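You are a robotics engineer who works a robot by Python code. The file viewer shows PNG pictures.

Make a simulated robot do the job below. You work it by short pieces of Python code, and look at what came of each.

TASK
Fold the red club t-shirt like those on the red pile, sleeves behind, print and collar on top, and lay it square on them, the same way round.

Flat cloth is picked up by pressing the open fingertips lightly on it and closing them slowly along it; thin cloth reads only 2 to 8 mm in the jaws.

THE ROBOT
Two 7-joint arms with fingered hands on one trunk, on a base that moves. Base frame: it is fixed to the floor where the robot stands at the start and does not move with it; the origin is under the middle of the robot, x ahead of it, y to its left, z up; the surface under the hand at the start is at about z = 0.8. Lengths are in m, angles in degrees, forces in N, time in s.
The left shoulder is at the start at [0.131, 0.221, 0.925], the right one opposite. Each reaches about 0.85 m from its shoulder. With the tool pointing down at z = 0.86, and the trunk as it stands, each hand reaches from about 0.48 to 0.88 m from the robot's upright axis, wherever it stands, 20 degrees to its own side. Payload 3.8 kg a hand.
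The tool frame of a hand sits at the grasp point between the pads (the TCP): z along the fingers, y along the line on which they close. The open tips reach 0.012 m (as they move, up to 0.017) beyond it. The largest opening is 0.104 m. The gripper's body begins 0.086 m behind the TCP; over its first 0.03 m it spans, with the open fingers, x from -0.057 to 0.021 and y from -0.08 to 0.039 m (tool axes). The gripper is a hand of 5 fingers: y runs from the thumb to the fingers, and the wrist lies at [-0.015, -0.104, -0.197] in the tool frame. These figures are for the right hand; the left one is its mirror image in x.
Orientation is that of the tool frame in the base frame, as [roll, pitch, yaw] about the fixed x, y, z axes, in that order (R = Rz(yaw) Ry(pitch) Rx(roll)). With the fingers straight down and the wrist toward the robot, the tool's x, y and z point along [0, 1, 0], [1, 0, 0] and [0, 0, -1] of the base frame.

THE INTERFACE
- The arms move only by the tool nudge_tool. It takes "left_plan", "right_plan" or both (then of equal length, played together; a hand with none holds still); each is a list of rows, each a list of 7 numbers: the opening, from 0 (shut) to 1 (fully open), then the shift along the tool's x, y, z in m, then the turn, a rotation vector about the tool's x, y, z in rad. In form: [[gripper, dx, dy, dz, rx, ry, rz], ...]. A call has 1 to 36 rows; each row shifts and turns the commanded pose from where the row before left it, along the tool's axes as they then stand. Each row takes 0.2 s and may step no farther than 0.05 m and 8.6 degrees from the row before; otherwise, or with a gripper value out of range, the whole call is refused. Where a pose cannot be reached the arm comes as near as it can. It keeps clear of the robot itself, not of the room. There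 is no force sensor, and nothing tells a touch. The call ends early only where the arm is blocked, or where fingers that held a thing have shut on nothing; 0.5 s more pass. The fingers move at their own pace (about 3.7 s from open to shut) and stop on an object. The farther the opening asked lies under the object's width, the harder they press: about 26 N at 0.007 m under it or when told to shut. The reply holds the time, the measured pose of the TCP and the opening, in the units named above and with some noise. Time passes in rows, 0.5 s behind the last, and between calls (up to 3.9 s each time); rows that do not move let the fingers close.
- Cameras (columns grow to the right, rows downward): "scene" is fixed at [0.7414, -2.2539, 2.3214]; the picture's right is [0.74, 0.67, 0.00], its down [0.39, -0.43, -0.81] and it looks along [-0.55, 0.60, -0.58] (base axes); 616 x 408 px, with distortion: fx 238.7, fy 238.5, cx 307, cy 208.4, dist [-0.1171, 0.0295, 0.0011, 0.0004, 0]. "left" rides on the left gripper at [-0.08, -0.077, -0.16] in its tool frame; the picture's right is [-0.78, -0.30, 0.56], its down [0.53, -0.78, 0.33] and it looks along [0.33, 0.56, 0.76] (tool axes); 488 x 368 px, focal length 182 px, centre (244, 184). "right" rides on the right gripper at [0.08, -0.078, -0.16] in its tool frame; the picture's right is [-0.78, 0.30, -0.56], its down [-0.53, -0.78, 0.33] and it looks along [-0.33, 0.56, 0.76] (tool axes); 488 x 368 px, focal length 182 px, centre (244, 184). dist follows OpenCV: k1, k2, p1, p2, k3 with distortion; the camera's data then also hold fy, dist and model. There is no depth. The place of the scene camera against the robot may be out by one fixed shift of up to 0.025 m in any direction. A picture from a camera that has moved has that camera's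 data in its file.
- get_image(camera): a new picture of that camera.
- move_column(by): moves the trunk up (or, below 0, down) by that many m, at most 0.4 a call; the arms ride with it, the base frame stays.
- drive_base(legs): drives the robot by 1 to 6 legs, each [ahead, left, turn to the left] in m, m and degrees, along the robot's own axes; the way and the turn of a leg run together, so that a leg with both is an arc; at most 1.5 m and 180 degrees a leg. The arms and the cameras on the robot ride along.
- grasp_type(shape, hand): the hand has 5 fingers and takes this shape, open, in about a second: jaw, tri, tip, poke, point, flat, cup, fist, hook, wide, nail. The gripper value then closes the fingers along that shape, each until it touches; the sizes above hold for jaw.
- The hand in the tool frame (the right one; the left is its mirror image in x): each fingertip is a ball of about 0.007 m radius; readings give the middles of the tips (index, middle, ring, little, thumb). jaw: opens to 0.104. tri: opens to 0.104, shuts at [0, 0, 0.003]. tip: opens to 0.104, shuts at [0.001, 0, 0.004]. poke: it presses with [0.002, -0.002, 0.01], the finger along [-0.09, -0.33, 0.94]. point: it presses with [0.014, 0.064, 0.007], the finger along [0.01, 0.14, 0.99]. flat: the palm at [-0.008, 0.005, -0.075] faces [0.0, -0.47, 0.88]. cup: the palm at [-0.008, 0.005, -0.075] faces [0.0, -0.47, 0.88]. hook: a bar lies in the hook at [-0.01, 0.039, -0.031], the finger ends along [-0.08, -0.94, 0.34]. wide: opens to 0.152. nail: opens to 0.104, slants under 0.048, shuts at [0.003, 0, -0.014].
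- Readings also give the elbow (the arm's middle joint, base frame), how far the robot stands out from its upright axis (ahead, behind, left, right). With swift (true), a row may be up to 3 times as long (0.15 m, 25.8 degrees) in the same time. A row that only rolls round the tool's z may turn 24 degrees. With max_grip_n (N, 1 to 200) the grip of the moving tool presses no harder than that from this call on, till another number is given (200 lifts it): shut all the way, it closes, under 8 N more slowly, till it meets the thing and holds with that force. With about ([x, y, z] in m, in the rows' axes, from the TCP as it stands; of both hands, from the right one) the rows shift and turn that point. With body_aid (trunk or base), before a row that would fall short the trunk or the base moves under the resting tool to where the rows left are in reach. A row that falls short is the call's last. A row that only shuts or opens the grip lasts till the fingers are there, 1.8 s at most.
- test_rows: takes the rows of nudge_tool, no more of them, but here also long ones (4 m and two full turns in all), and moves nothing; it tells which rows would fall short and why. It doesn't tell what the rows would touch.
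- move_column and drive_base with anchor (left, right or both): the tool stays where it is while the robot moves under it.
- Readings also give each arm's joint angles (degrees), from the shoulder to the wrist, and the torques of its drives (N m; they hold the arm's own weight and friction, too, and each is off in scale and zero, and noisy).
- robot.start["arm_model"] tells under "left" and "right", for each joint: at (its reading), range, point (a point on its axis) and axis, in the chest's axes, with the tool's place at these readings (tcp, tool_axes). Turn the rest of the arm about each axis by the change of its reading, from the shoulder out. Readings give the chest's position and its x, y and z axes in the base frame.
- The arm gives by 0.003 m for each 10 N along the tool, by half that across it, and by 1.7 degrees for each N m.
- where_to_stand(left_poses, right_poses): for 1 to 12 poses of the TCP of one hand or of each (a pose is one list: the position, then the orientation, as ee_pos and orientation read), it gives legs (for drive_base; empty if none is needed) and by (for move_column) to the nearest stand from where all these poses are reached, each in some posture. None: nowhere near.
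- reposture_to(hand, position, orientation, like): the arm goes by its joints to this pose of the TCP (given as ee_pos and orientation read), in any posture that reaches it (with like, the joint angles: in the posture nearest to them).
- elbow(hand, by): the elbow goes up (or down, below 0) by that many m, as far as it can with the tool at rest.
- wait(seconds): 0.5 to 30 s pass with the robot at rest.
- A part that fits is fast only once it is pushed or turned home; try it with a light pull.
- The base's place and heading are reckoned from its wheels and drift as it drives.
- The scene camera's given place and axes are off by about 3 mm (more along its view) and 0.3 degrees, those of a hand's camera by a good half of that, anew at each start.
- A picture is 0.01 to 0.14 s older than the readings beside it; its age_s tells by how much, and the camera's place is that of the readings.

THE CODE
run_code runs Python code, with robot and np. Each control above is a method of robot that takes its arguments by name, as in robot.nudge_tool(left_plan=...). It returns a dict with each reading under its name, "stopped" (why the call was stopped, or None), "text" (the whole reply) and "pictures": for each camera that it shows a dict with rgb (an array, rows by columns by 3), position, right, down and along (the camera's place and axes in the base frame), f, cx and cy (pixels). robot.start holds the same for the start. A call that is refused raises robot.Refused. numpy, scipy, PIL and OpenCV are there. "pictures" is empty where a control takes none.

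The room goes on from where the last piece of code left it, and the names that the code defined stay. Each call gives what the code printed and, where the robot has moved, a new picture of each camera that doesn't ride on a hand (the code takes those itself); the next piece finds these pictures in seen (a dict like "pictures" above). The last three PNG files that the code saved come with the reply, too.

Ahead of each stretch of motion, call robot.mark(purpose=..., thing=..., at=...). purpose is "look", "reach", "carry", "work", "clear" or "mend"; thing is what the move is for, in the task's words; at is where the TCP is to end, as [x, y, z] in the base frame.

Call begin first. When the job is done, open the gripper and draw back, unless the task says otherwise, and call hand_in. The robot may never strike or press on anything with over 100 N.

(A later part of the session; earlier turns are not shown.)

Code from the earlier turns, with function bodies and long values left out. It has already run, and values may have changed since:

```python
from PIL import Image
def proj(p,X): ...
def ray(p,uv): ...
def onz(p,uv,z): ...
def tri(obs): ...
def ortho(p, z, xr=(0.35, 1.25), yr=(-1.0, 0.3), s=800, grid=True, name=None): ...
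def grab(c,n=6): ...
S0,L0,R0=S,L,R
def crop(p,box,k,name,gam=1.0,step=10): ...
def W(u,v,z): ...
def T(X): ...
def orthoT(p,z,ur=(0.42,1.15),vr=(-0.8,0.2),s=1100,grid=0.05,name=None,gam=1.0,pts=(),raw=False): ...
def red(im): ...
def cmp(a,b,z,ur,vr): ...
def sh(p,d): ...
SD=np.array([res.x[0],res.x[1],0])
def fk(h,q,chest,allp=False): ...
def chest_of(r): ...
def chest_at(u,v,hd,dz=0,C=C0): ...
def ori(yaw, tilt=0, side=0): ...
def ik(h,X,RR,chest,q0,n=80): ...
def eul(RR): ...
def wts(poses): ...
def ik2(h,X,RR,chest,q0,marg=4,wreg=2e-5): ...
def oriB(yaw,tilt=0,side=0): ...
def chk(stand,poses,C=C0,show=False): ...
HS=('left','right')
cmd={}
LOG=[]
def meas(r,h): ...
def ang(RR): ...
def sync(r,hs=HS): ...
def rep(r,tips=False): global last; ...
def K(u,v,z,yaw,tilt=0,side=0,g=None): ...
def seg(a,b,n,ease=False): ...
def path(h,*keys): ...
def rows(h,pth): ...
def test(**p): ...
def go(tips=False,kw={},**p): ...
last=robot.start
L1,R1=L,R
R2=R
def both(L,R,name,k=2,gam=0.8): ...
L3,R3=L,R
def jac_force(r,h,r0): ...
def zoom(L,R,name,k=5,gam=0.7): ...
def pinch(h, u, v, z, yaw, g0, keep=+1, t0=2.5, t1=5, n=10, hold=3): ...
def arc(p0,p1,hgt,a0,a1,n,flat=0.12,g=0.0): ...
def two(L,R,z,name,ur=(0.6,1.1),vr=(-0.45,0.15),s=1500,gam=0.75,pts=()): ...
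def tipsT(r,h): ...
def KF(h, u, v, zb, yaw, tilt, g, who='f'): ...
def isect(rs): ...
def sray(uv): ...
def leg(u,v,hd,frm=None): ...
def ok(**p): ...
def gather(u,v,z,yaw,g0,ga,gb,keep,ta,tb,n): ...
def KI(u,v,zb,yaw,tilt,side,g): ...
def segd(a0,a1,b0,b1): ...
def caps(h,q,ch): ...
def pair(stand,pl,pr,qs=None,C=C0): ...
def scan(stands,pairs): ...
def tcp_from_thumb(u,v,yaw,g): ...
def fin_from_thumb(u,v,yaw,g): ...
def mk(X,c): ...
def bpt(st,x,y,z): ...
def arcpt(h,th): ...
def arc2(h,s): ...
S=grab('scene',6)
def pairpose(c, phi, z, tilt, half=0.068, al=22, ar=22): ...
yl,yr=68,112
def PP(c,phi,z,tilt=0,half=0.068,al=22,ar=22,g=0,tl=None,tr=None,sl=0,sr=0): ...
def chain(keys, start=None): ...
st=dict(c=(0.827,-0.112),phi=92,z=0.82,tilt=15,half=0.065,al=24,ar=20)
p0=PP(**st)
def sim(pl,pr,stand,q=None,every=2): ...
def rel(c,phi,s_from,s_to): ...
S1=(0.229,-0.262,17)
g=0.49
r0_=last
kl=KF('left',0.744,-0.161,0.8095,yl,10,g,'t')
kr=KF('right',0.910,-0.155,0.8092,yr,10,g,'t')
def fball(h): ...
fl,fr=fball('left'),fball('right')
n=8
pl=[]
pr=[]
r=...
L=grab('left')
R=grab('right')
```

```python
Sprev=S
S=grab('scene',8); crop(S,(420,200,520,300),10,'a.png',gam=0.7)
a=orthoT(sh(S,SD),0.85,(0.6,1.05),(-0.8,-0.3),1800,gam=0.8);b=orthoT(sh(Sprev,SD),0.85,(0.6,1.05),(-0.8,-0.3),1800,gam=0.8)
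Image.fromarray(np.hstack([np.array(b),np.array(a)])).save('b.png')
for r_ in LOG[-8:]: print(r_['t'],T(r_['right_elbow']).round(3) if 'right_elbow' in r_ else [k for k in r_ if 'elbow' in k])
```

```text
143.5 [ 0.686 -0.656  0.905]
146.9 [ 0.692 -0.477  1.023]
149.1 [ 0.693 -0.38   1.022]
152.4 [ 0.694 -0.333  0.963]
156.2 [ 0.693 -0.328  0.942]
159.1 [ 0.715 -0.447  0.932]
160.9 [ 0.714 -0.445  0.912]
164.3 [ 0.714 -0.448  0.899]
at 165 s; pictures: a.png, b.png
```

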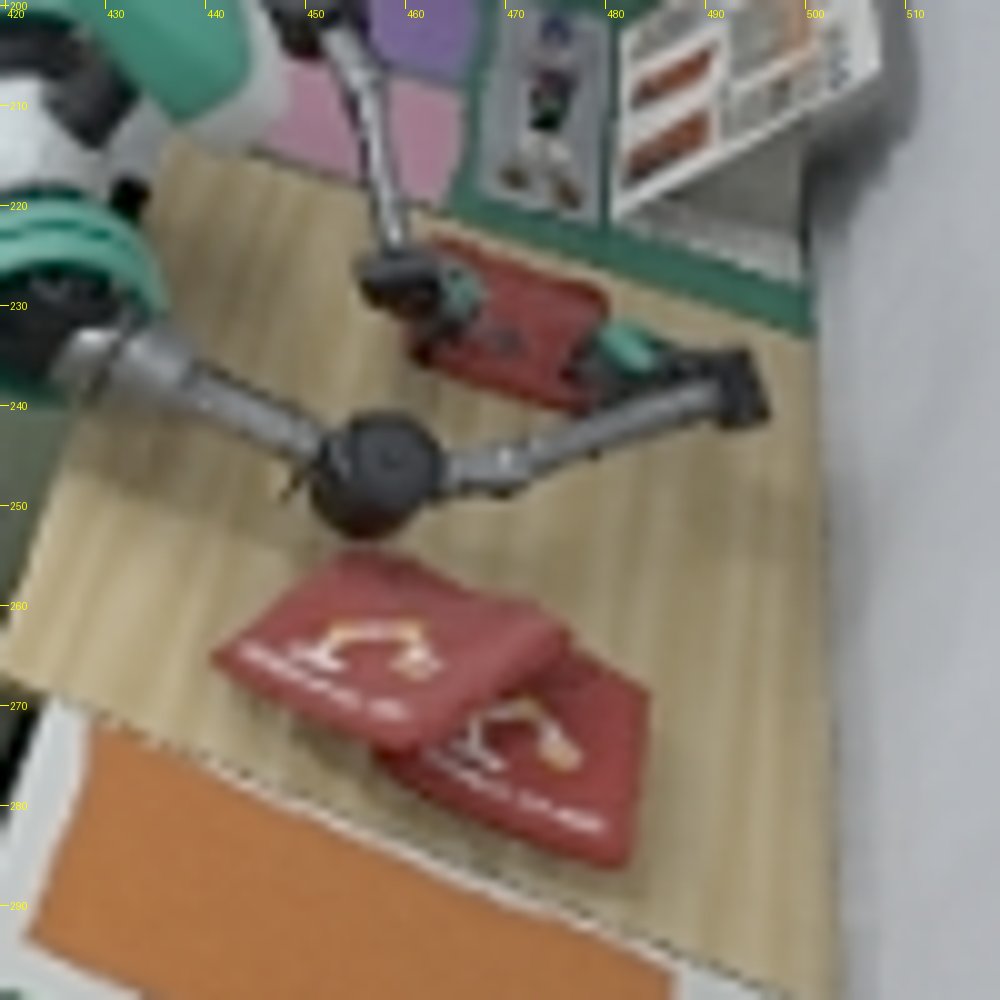

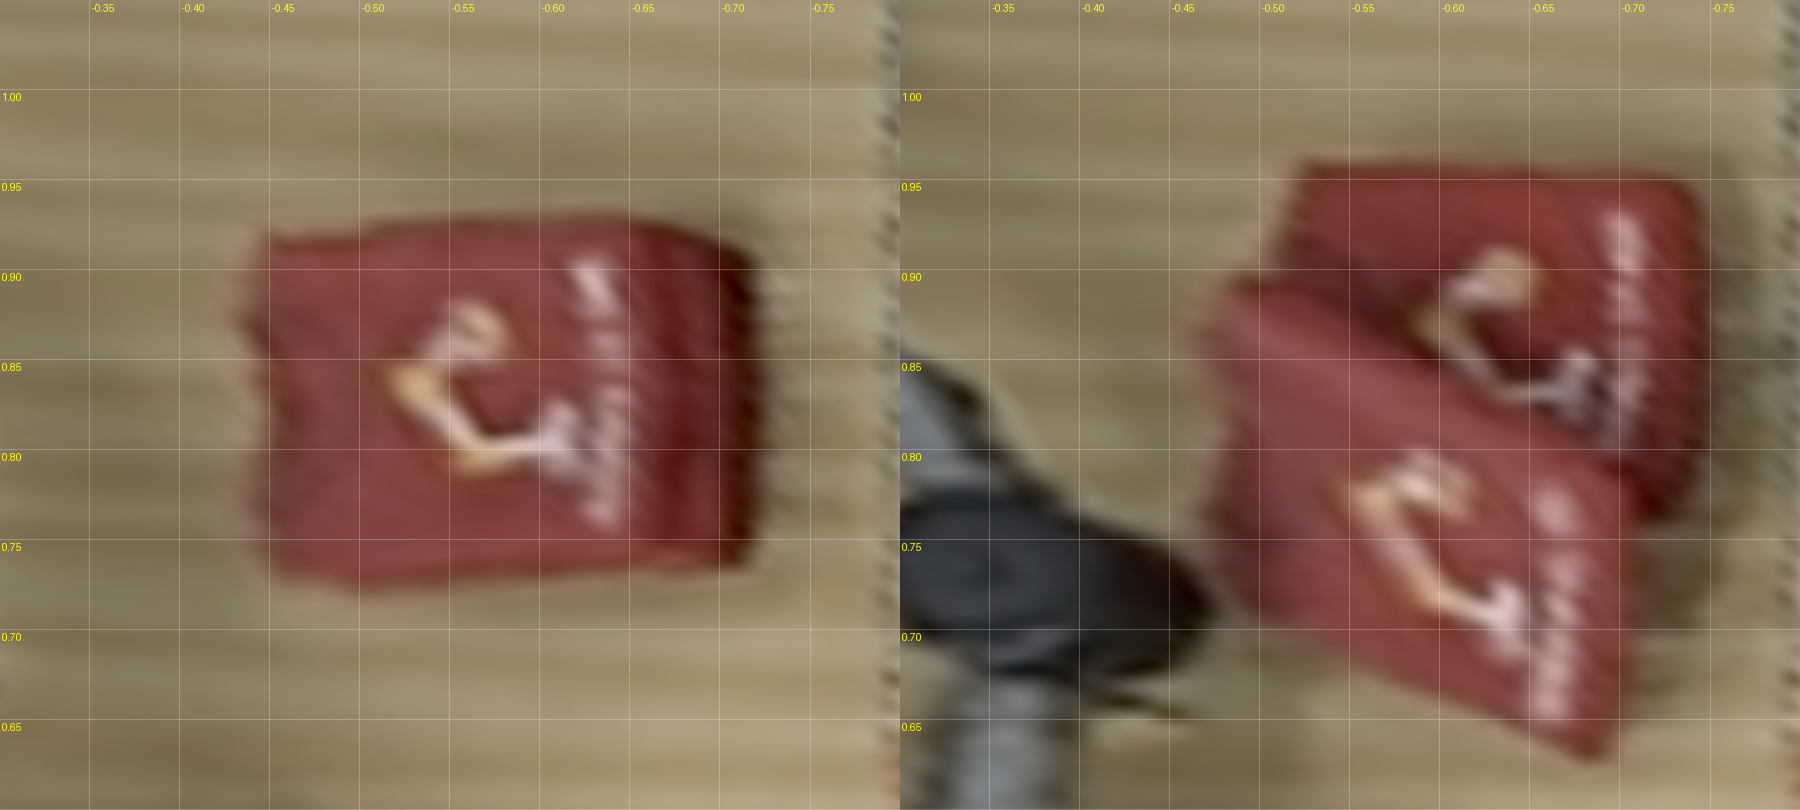

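```python
robot.mark(purpose='mend',thing='lift the right elbow off the red pile',at=W(0.8935,-0.114,0.821).tolist())
keepc=dict(cmd)
r=robot.elbow(hand='right',by=0.09); rep(r); print(T(r['right_elbow'])); print([l for l in r['text'].split('\n') if 'elbow' in l])
S2_=grab('scene',8); crop(S2_,(420,200,520,300),10,'a.png',gam=0.7)
```

```text
t 166.3 stopped None base [ 0.229 -0.262] 17.0 chest [ 0.322 -0.235  0.941] [-0.041, 0.415]
  left [ 0.7593 -0.1206  0.8195] [67.8 16.1 -0.2] err [-1.1 -0.2  1.2] w 0.0237 q [146.0, -1.0, -107.0, 94.0, 84.0, -112.0, 135.0] tq [13.91, 3.46, 5.81, -2.31, -0.44, -0.63, -0.02]
  right [ 0.893  -0.1137  0.8205] [111.7  15.7   0.2] err [-0.6  0.7  1.6] w 0.021 q [131.0, 26.0, -110.0, 56.0, 160.0, -71.0, -79.0] tq [16.7, -0.28, 5.3, -2.08, 0.3, 0.3, 0.06]
[ 0.70737703 -0.45658157  0.9881    ]
['left_elbow: [0.5379, 0.1119, 1.0621]', 'right_elbow: [0.768, -0.345, 0.9881]']
at 167 s; pictures: scene, a.png
```

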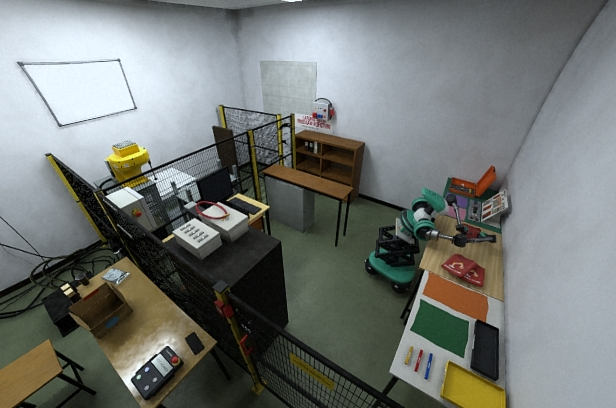

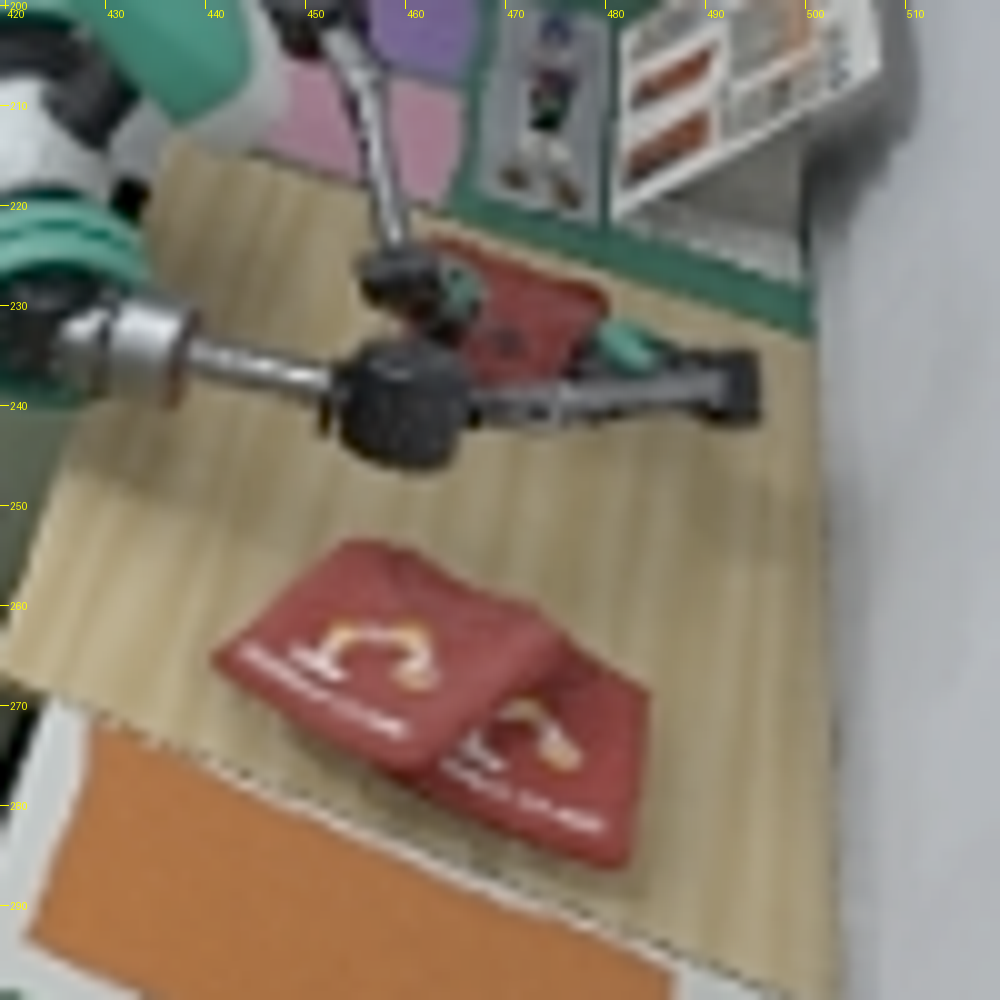

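```python
S=S2_
crop(Sprev,(435,245,490,292),18,'a.png',gam=0.7,step=5); crop(S,(435,245,490,292),18,'b.png',gam=0.7,step=5)
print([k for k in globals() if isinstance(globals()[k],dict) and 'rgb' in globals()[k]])
```

```text
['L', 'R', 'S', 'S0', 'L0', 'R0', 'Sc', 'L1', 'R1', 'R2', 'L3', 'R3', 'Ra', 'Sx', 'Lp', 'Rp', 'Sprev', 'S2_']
at 167 s; pictures: a.png, b.png
```

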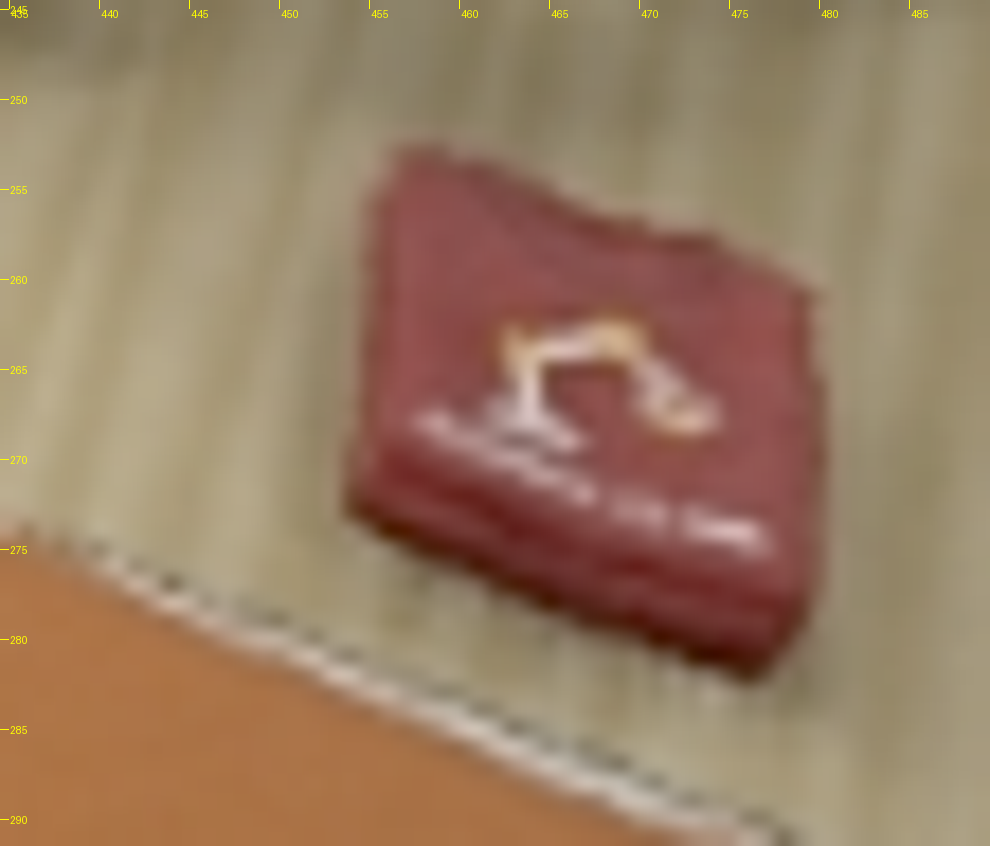

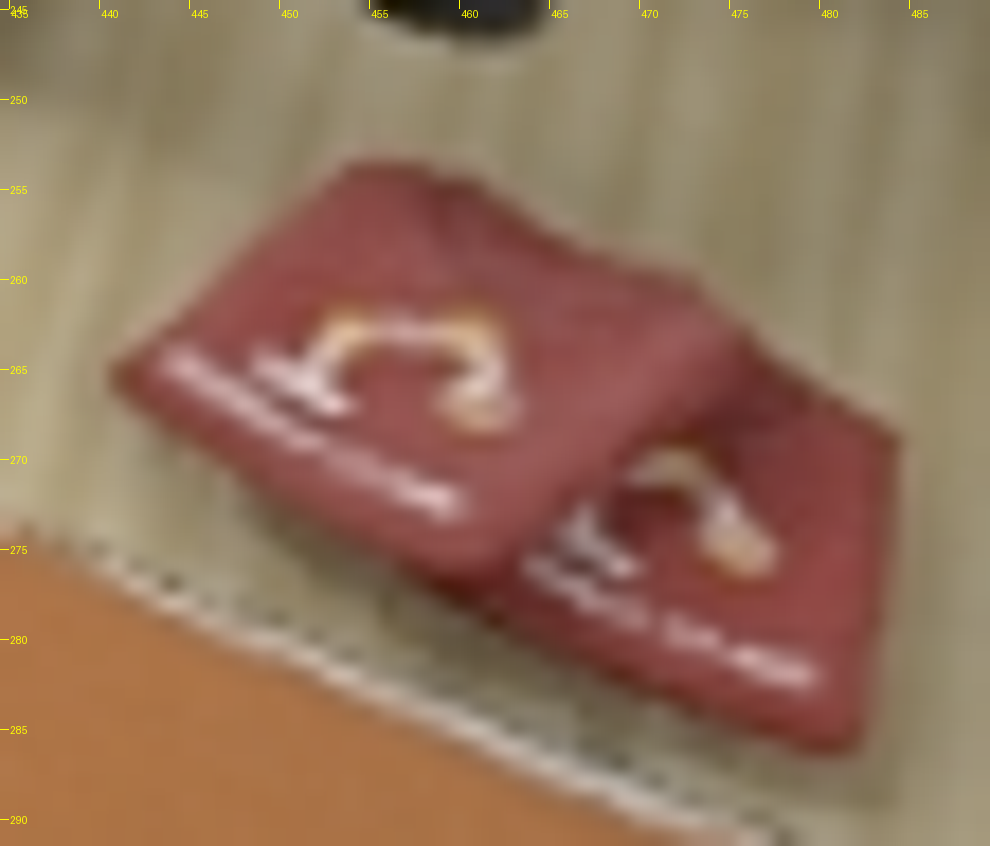

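```python
def elb(h,q,ch):
    X,RR,p,a=fk(h,q,ch,True)
    return p[3]+a[3]*EO[h],a[3]
EO={}
for h in HS:
    X,RR,p,a=fk(h,last[h+'_joint angles'],chest_of(last),True); d=np.array(last[h+'_elbow'])-p[3]; EO[h]=d@a[3]; print(h,EO[h],np.linalg.norm(d-EO[h]*a[3]))
def sim1(h,pth,stand,q=None,every=3):
    ch=chest_at(*stand); q=np.array(last[h+'_joint angles']) if q is None else q
    for i,k in enumerate(pth):
        q,e=ik2(h,k[0],k[1],ch,q,marg=2)
        if i%every==0 or i==len(pth)-1: print(i,q.round().astype(int),'e%2.0f'%(e*1000),'elbow',T(elb(h,q,ch)[0]).round(3),'wrist',T(fk(h,q,ch,True)[2][5]).round(2))
    return q
pr=[KF('right',fr[0],fr[1],fr[2]+0.002+0.004*s,yr,16-6*s,0.27+0.18*s,'f') for s in (0.25,0.5,0.75,1)]
a=cmd['right']; cmd['right']=pr[-1]
pr+=path('right',(K(0.899,-0.122,0.875,yr,6,g=0.5),2),(K(0.87,-0.25,0.95,92,3,g=0.7),5),(K(0.70,-0.40,0.99,5,0,g=1.0),12)); cmd['right']=a
test(right=pr); q=sim1('right',pr,S1)
```

```text
left 0.0008361977451622691 0.0009417469286260066
right -0.00023005151332429238 0.0009614906104357568
right 23 max step 0.03 7.3
every row is in reach
right fingertips at the last pose, as now bent (base frame): [[0.768, -0.28, 0.987], [0.771, -0.296, 0.987], [0.77, -0.312, 0.991], [0.775, -0.328, 1.003], [0.735, -0.293, 0.988]]
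0 [ 131   25 -111   54  160  -72  -79] e 0 elbow [ 0.705 -0.453  0.99 ] wrist [ 0.96 -0.25  0.99]
3 [ 134   24 -113   53  157  -74  -77] e 0 elbow [ 0.703 -0.447  0.999] wrist [ 0.96 -0.24  1.  ]
6 [ 143   26 -114   56  155  -77  -68] e 0 elbow [ 0.688 -0.461  1.039] wrist [ 0.95 -0.26  1.08]
9 [ 156   41 -119   73  151  -73  -55] e 0 elbow [ 0.652 -0.543  1.067] wrist [ 0.9  -0.34  1.13]
12 [ 168   55 -121   92  138  -68  -30] e 0 elbow [ 0.607 -0.613  1.064] wrist [ 0.83 -0.39  1.15]
15 [ 168   69 -109  109  116  -73    5] e 0 elbow [ 0.58  -0.66   1.023] wrist [ 0.75 -0.41  1.16]
18 [168  76 -98 121 104 -86  32] e 0 elbow [ 0.561 -0.68   1.   ] wrist [ 0.68 -0.42  1.17]
21 [ 168   78  -89  128  101 -103   55] e 0 elbow [ 0.552 -0.687  0.994] wrist [ 0.61 -0.43  1.18]
22 [ 168   78  -86  130  101 -109   62] e 0 elbow [ 0.551 -0.688  0.995] wrist [ 0.6  -0.42  1.19]
at 167 s; pictures: scene
```

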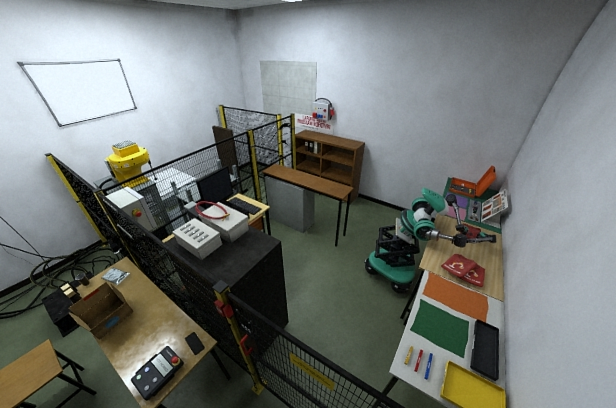

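```python
pr=[KF('right',fr[0],fr[1],fr[2]+0.002+0.004*s,yr,16-6*s,0.27+0.18*s,'f') for s in (0.25,0.5,0.75,1)]
a=cmd['right']; cmd['right']=pr[-1]
pr+=path('right',(K(0.899,-0.122,0.875,yr,6,g=0.5),2),(K(0.87,-0.25,0.95,92,3,g=0.7),5),(K(0.74,-0.56,0.98,20,3,g=1.0),11)); cmd['right']=a
robot.mark(purpose='mend',thing='reach for the displaced shirts of the red pile',at=W(0.62,-0.66,0.85).tolist())
q=sim1('right',pr,S1,every=6)
if ok(right=pr): r=go(right=pr); print(T(r['right_elbow']))
Ra=grab('right'); L=grab('left'); both(L,Ra,'a.png')
```

```text
0 [ 131   25 -111   54  160  -72  -79] e 0 elbow [ 0.705 -0.453  0.99 ] wrist [ 0.96 -0.25  0.99]
6 [ 143   26 -114   56  155  -77  -68] e 0 elbow [ 0.688 -0.461  1.039] wrist [ 0.95 -0.26  1.08]
12 [ 168   59 -121   92  137  -71  -34] e 0 elbow [ 0.601 -0.628  1.051] wrist [ 0.84 -0.42  1.15]
18 [168  93 -96 114 106 -93   5] e 0 elbow [ 0.516 -0.712  0.934] wrist [ 0.7  -0.56  1.16]
21 [ 168  102  -85  117   97 -106   14] e 0 elbow [ 0.484 -0.72   0.9  ] wrist [ 0.64 -0.61  1.17]
t 172.0 stopped None base [ 0.229 -0.262] 17.0 chest [ 0.322 -0.235  0.942] [-0.041, 0.415]
  left [ 0.7595 -0.1206  0.8194] [67.8 16.  -0.2] err [-0.9 -0.2  1.1] w 0.024 q [145.0, -1.0, -107.0, 94.0, 84.0, -112.0, 135.0] tq [13.24, 2.86, 5.47, -2.6, -0.39, -0.6, -0.02]
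  right [ 0.74   -0.5589  0.9808] [20.1  3.2 -0.1] err [-0.   1.1  0.8] w 0.1041 q [148.0, 103.0, -68.0, 118.0, 100.0, -102.0, 14.0] tq [2.77, -6.61, 5.79, -2.05, -0.2, 0.79, 0.1]
[ 0.46726415 -0.72441551  0.913     ]
at 172 s; pictures: scene, a.png
```

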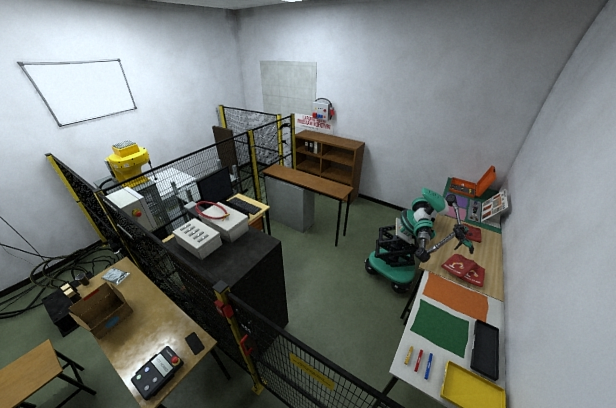

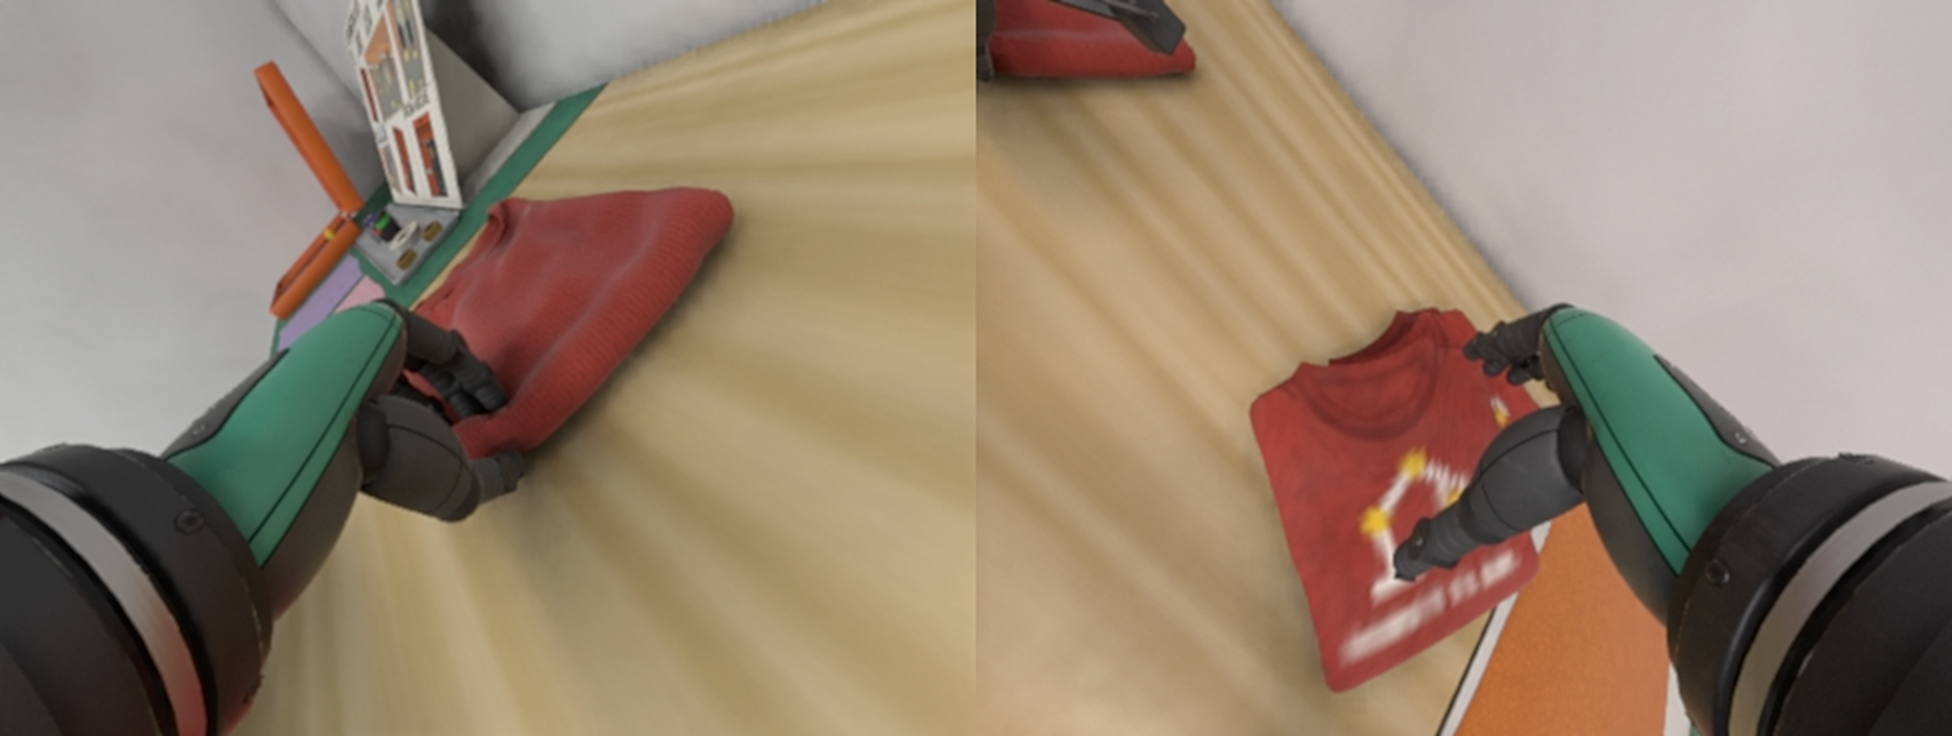

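```python
crop(Ra,(120,140,310,360),5,'a.png',gam=0.7)
Sx=sh(S,SD); Sp=sh(Sprev,SD)
feat={'j1':((200,260.5),(453.2,263.0),(463.5,264.0)),'j2':((219,232),(460.5,263.0),(468.7,263.4)),'t0':((184.5,327),(443.8,264.3),(457.7,267.7)),'t1':((269,283),(460,272.5),(477,274.6)),
 'c_near_closed':((178,345),(440.7,265.3),(454.5,269.5)),'c_near_sh':((137,203),(453.5,253.7),(456.3,252.8)),'c_far_closed':((281,286),(461,276.5),(479.5,278))}
for k,(a,b,c) in feat.items():
    X,e=tri([(Ra,a),(Sx,b)]); print(k,T(X).round(3),e,'orig',T(onz(Sp,c,0.855)).round(3))
```

```text
j1 [ 0.722 -0.592  0.843] [array([-1.6,  1.9]), array([0.5, 0.1])] orig [ 0.795 -0.571  0.855]
j2 [ 0.771 -0.581  0.862] [array([-0.6,  0.8]), array([0.2, 0. ])] orig [ 0.834 -0.54   0.855]
t0 [ 0.653 -0.639  0.832] [array([-0.8,  1. ]), array([0.2, 0.1])] orig [ 0.756 -0.641  0.855]
t1 [ 0.775 -0.703  0.871] [array([ 0.1, -0.2]), array([-0.1,  0. ])] orig [ 0.905 -0.634  0.855]
c_near_closed [ 0.635 -0.651  0.819] [array([-1.3,  1.7]), array([0.3, 0.1])] orig [ 0.735 -0.676  0.855]
c_near_sh [ 0.713 -0.463  0.835] [array([-3. ,  2.5]), array([0.6, 0.1])] orig [ 0.724 -0.464  0.855]
c_far_closed [ 0.79  -0.734  0.864] [array([-0.5,  0.8]), array([0.2, 0. ])] orig [ 0.925 -0.661  0.855]
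at 172 s; pictures: a.png
```

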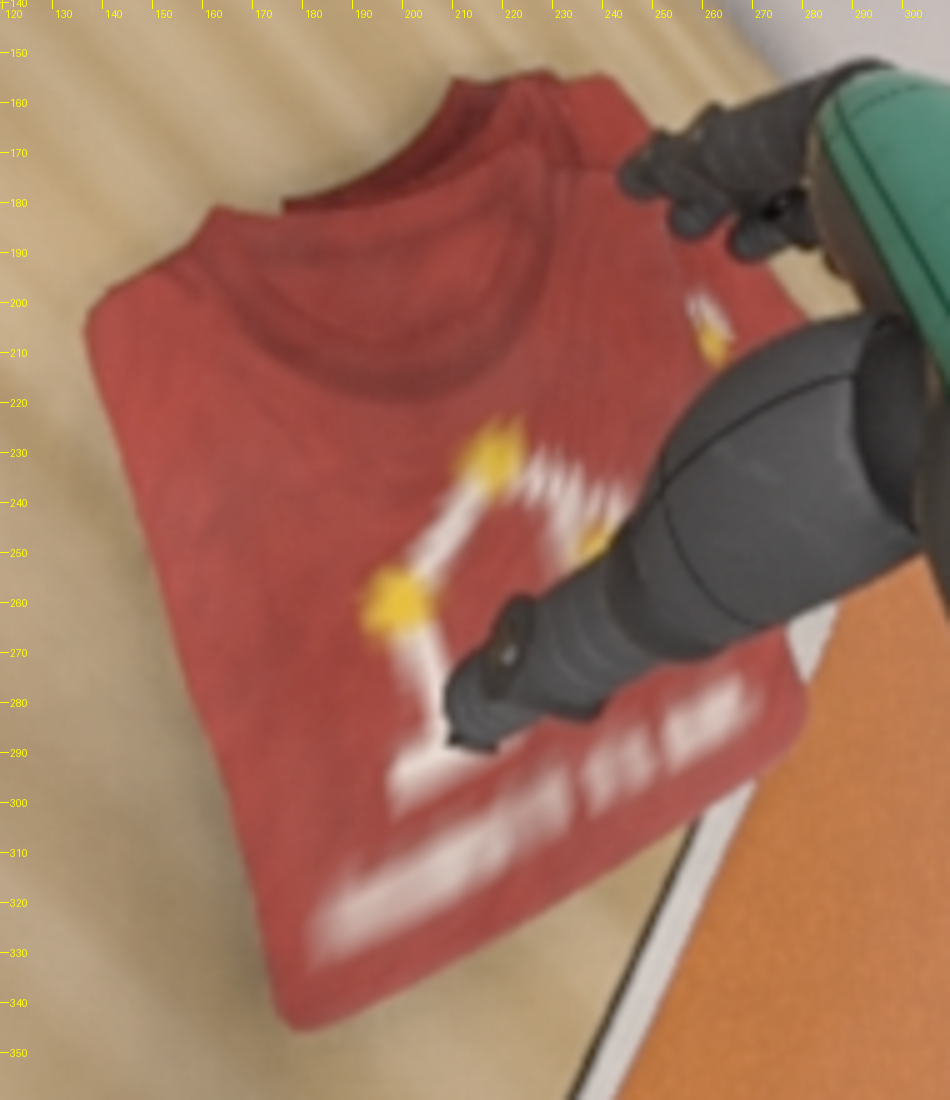

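```python
feat={'j3':((262,208),(476,275.6),(472.2,267.7)),'far_sh':((241,155),(484.5,269),(480,260.8)),'far_tip':((211,155),(478.5,265),(474,257.7))}
for k,(a,b,c) in feat.items():
    X,e=tri([(Ra,a),(Sx,b)]); print(k,T(X).round(3),e,'orig',T(onz(Sp,c,0.855)).round(3))
for k,b,c in [('j2',(472,270.5),(468.7,263.4)),('t1',(480,282.2),(477,274.6)),('t0',(463.8,275.8),(457.7,267.7)),('far_closed',(482.3,286),(479.5,278))]:
    print(k,T(onz(Sx,b,0.83)).round(3),'orig',T(onz(Sp,c,0.855)).round(3))
a=orthoT(Sx,0.828,(0.6,1.05),(-0.8,-0.4),2000,gam=0.7);b=orthoT(Ra,0.828,(0.6,1.05),(-0.8,-0.4),2000,gam=0.7)
Image.fromarray(np.hstack([np.array(a),np.array(b)])).save('a.png')
# earlier close pictures of the untouched pile
for k in ['R0','R1','R2','R3','L0','L1','L3']:
    p=globals()[k]; print(k,T(p['position']).round(2),T(p['along']).round(2))
Image.fromarray(np.hstack([R0['rgb'],R1['rgb'],R2['rgb'],R3['rgb']])).save('b.png')
```

```text
j3 [ 0.905 -0.627  0.836] [array([-0.1,  0.1]), array([0., 0.])] orig [ 0.864 -0.575  0.855]
far_sh [ 0.968 -0.504  0.831] [array([-0.2,  0.4]), array([ 0.1, -0.1])] orig [ 0.919 -0.453  0.855]
far_tip [ 0.923 -0.457  0.805] [array([ 0.9, -1.6]), array([-0.5,  0.2])] orig [ 0.87  -0.442  0.855]
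j2 [ 0.873 -0.58   0.83 ] orig [ 0.834 -0.54   0.855]
t1 [ 0.94  -0.677  0.83 ] orig [ 0.905 -0.634  0.855]
t0 [ 0.817 -0.678  0.83 ] orig [ 0.756 -0.641  0.855]
far_closed [ 0.959 -0.708  0.83 ] orig [ 0.925 -0.661  0.855]
R0 [ 0.37 -0.24  1.28] [ 0.51 -0.41 -0.76]
R1 [ 0.46 -0.37  1.27] [ 0.56 -0.33 -0.76]
R2 [ 0.51 -0.36  1.12] [ 0.64  0.1  -0.76]
R3 [ 0.52 -0.35  1.01] [ 0.64  0.1  -0.76]
L0 [0.4  0.08 1.2 ] [ 0.6   0.25 -0.76]
L1 [ 0.44 -0.05  1.2 ] [ 0.55  0.34 -0.76]
L3 [ 0.45 -0.08  1.  ] [ 0.62  0.18 -0.76]
at 172 s; pictures: a.png, b.png
```

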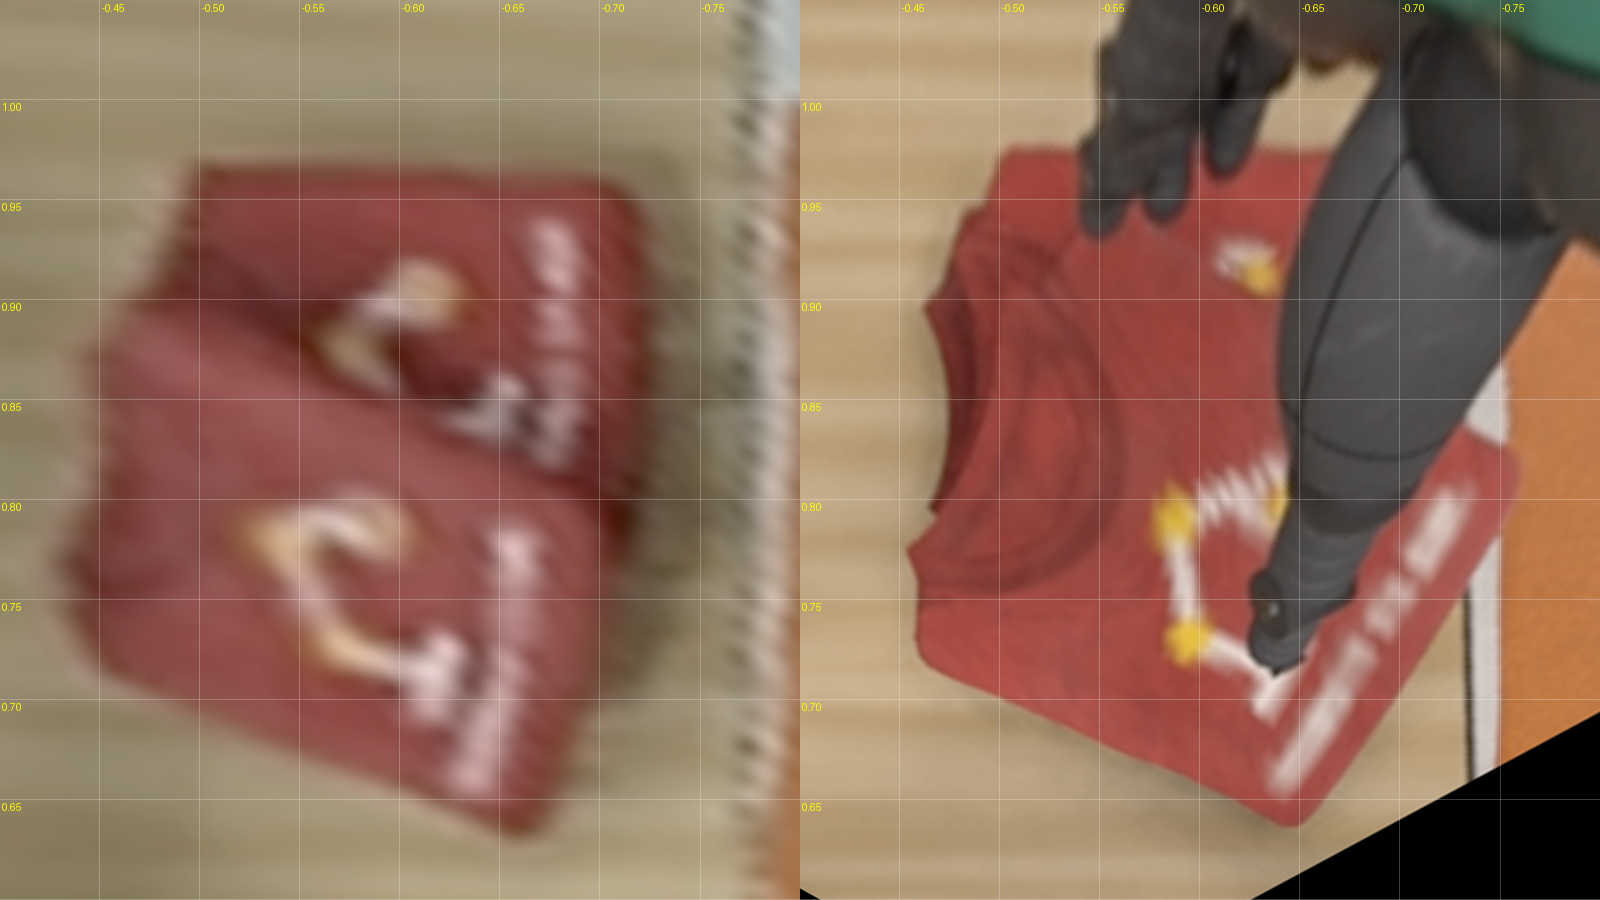

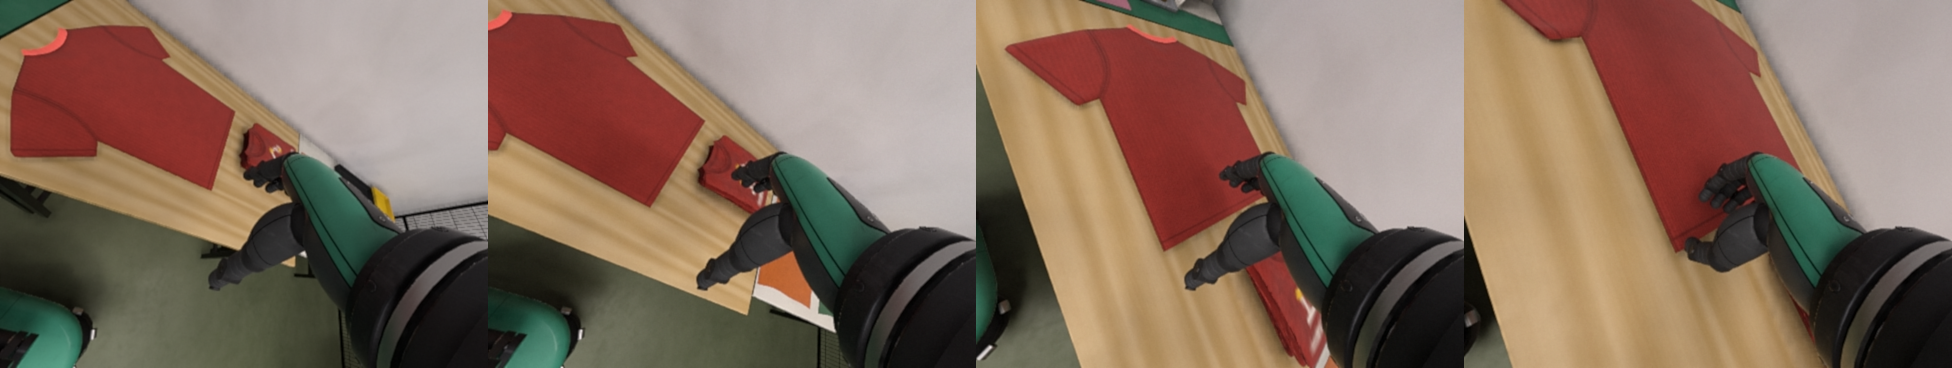

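```python
Ra=grab('right',16)
crop(Ra,(150,140,270,230),12,'a.png',gam=0.55)
a=crop(R1,(200,125,290,225),9,'x.png',gam=0.55);b=crop(R3,(260,255,360,368),8,'x.png',gam=0.55)
I=Image.new('RGB',(a.width+b.width,max(a.height,b.height)));I.paste(a,(0,0));I.paste(b,(a.width,0));I.save('b.png')
import os; os.remove('x.png')
```

```text
at 172 s; pictures: a.png, b.png
```

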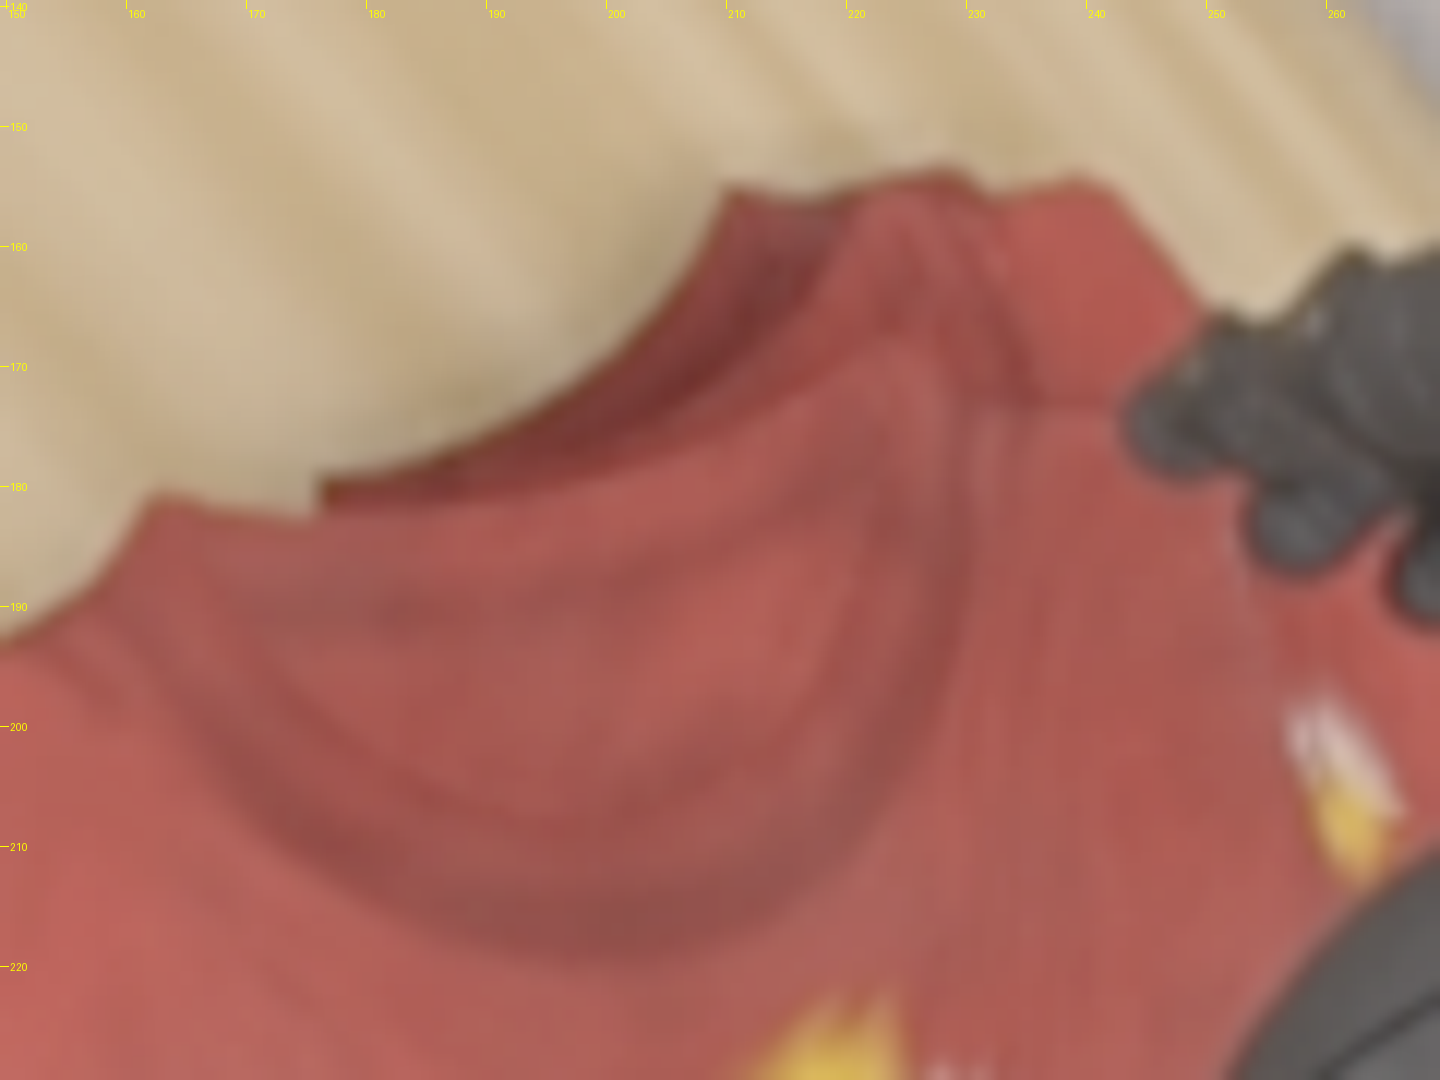

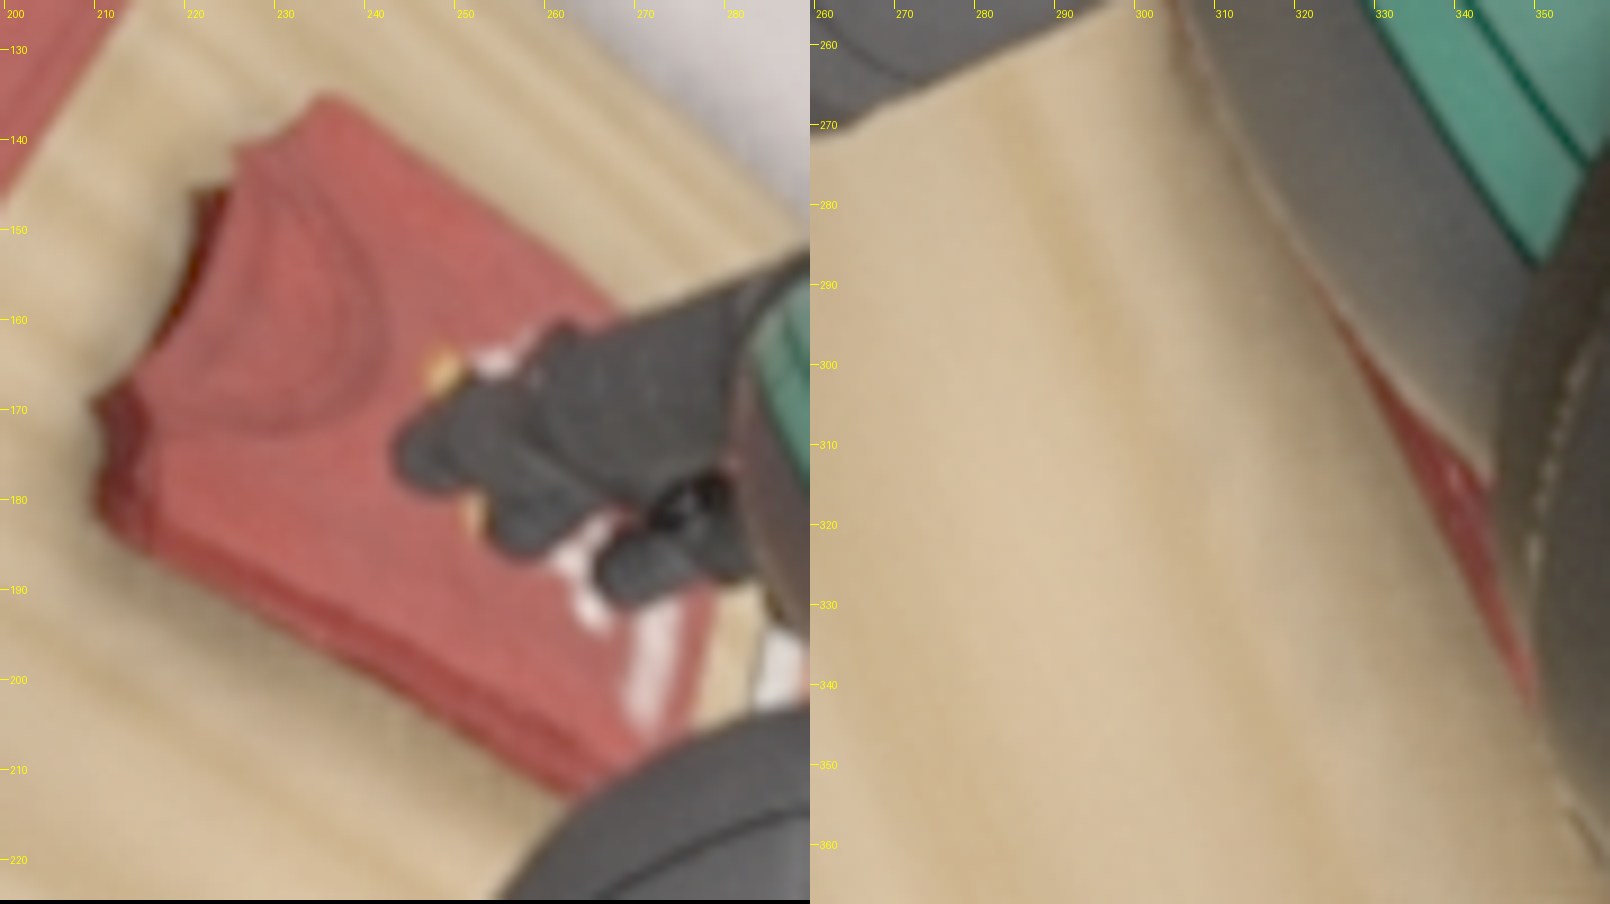

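```python
for nm,p,px,z in [('B near tip now',Ra,(176,180),0.818),('B far tip now',Ra,(210,155),0.818),('M far tip now',Ra,(223,155),0.836),('M far sh',Ra,(241,154.5),0.834),('T near tip',Ra,(162.5,180.5),0.853),('T far tip',Ra,(224,167),0.876),
   ('B near tip 0',R1,(209.5,169),0.818),('B far tip 0',R1,(221,145.5),0.818),('T near tip 0',R1,(214,167.5),0.853),('T far tip 0',R1,(225.5,141),0.853),('T far sh 0',R1,(236,135),0.853)]:
    print(nm,T(onz(p,px,z)).round(3))
QN=np.array([140,40,-80,90,95,-90,0.])
def best(h,k,stand,zel=None):
    ch=chest_at(*stand); yaw=ang(k[1])[0]-stand[2]; q0=QN.copy(); q0[6]=40+(yaw if h=='left' else -yaw)
    q,e=ik2(h,k[0],k[1],ch,q0,marg=2); return q,e,T(elb(h,q,ch)[0])
def show(stand,items):
    print(stand)
    for nm,h,k in items:
        q,e,el=best(h,k,stand); print('  ',nm,h,q.round().astype(int),'e%2.0f'%(e*1000),'elbow',el.round(2))
items=[('far0','left',K(0.99,-0.60,0.825,-90,1.5)),('far1','left',K(0.935,-0.58,0.825,-90,1.5)),('near0','right',K(0.62,-0.56,0.82,-90,1.5)),('near1','right',K(0.715,-0.56,0.825,-90,1.5)),
('near0b','right',K(0.59,-0.57,0.82,-50,1.5)),('near1b','right',K(0.68,-0.54,0.825,-50,1.5)),('vl','left',K(0.825,-0.42,0.825,0,1.5)),('vr','right',K(0.825,-0.72,0.825,0,1.5))]
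for stand in [(0.228,-0.42,-20),(0.228,-0.40,-30),(0.2,-0.45,-30),(0.2,-0.42,-40)]: show(stand,items)
```

```text
B near tip now [ 0.8   -0.464  0.818]
B far tip now [ 0.904 -0.46   0.818]
M far tip now [ 0.918 -0.478  0.836]
M far sh [ 0.968 -0.503  0.834]
T near tip [ 0.764 -0.458  0.853]
T far tip [ 0.862 -0.502  0.876]
B near tip 0 [ 0.767 -0.441  0.818]
B far tip 0 [ 0.871 -0.436  0.818]
T near tip 0 [ 0.756 -0.444  0.853]
T far tip 0 [ 0.865 -0.436  0.853]
T far sh 0 [ 0.917 -0.456  0.853]
(0.228, -0.42, -20)
   far0 left [122   4 -70  11 106 -81 -62] e 6 elbow [ 0.7  -0.37  0.97]
   far1 left [118  27 -75  57 108 -75 -41] e 0 elbow [ 0.72 -0.25  0.94]
   near0 right [ 150    6  -99  109  112 -112  166] e 0 elbow [ 0.51 -0.76  1.09]
   near1 right [ 146   -1 -103   88  103 -113  150] e 0 elbow [ 0.53 -0.73  1.07]
   near0b right [ 149   19  -93  133   95 -105  139] e 0 elbow [ 0.48 -0.82  1.08]
   near1b right [ 144   10  -94  113   86 -105  128] e 0 elbow [ 0.51 -0.78  1.06]
   vl left [133  61 -91 126  67 -92  82] e 0 elbow [ 0.66 -0.08  0.97]
   vr right [125  40 -87  98  74 -68  41] e 0 elbow [ 0.44 -0.91  0.97]
(0.228, -0.4, -30)
   far0 left [118  30 -73  41 107 -78 -49] e 0 elbow [ 0.74 -0.3   0.95]
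   far1 left [117  45 -76  70 108 -73 -36] e 0 elbow [ 0.74 -0.23  0.94]
   near0 right [ 149   -3  -98  102  108 -111  158] e 0 elbow [ 0.46 -0.74  1.08]
   near1 right [ 144  -12 -100   77   98 -113  142] e 0 elbow [ 0.49 -0.7   1.05]
   near0b right [ 147   12  -91  127   90 -103  131] e 0 elbow [ 0.43 -0.81  1.08]
   near1b right [ 143    1  -93  105   83 -102  121] e 0 elbow [ 0.47 -0.77  1.06]
   vl left [134  75 -90 132  66 -96  82] e 0 elbow [ 0.67 -0.08  0.96]
   vr right [124  24 -86  84  77 -65  34] e 0 elbow [ 0.42 -0.88  0.97]
(0.2, -0.45, -30)
   far0 left [119  31 -72  33 107 -82 -57] e 0 elbow [ 0.72 -0.35  0.95]
   far1 left [117  48 -75  65 110 -76 -43] e 0 elbow [ 0.71 -0.26  0.94]
   near0 right [ 148  -14  -97   89  107 -113  156] e 0 elbow [ 0.46 -0.74  1.07]
   near1 right [ 142  -21  -99   66   96 -113  139] e12 elbow [ 0.47 -0.71  1.04]
   near0b right [ 148    1  -91  116   90 -102  131] e 0 elbow [ 0.43 -0.81  1.08]
   near1b right [ 143  -10  -93   92   84 -101  119] e 0 elbow [ 0.46 -0.76  1.05]
   vl left [132  85 -89 130  66 -92  72] e 0 elbow [ 0.61 -0.1   0.94]
   vr right [125  15 -87  77  76 -65  37] e 0 elbow [ 0.43 -0.89  0.97]
(0.2, -0.42, -40)
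   far0 left [118  49 -73  48 109 -80 -51] e 0 elbow [ 0.74 -0.32  0.94]
   far1 left [119  63 -78  73 112 -75 -40] e 0 elbow [ 0.72 -0.25  0.94]
   near0 right [ 146  -21  -94   82  101 -113  147] e 0 elbow [ 0.42 -0.72  1.06]
   near1 right [ 136  -21  -90   71   84 -112  135] e44 elbow [ 0.43 -0.73  1.02]
   near0b right [145  -4 -90 111  85 -99 123] e 0 elbow [ 0.38 -0.8   1.07]
   near1b right [143 -18 -92  86  81 -97 111] e 0 elbow [ 0.42 -0.74  1.05]
   vl left [132  98 -86 134  65 -95  71] e 0 elbow [ 0.62 -0.1   0.92]
   vr right [125  -2 -87  59  81 -62  25] e 0 elbow [ 0.4  -0.83  0.97]
at 172 s; pictures: none, as the robot has not moved
```

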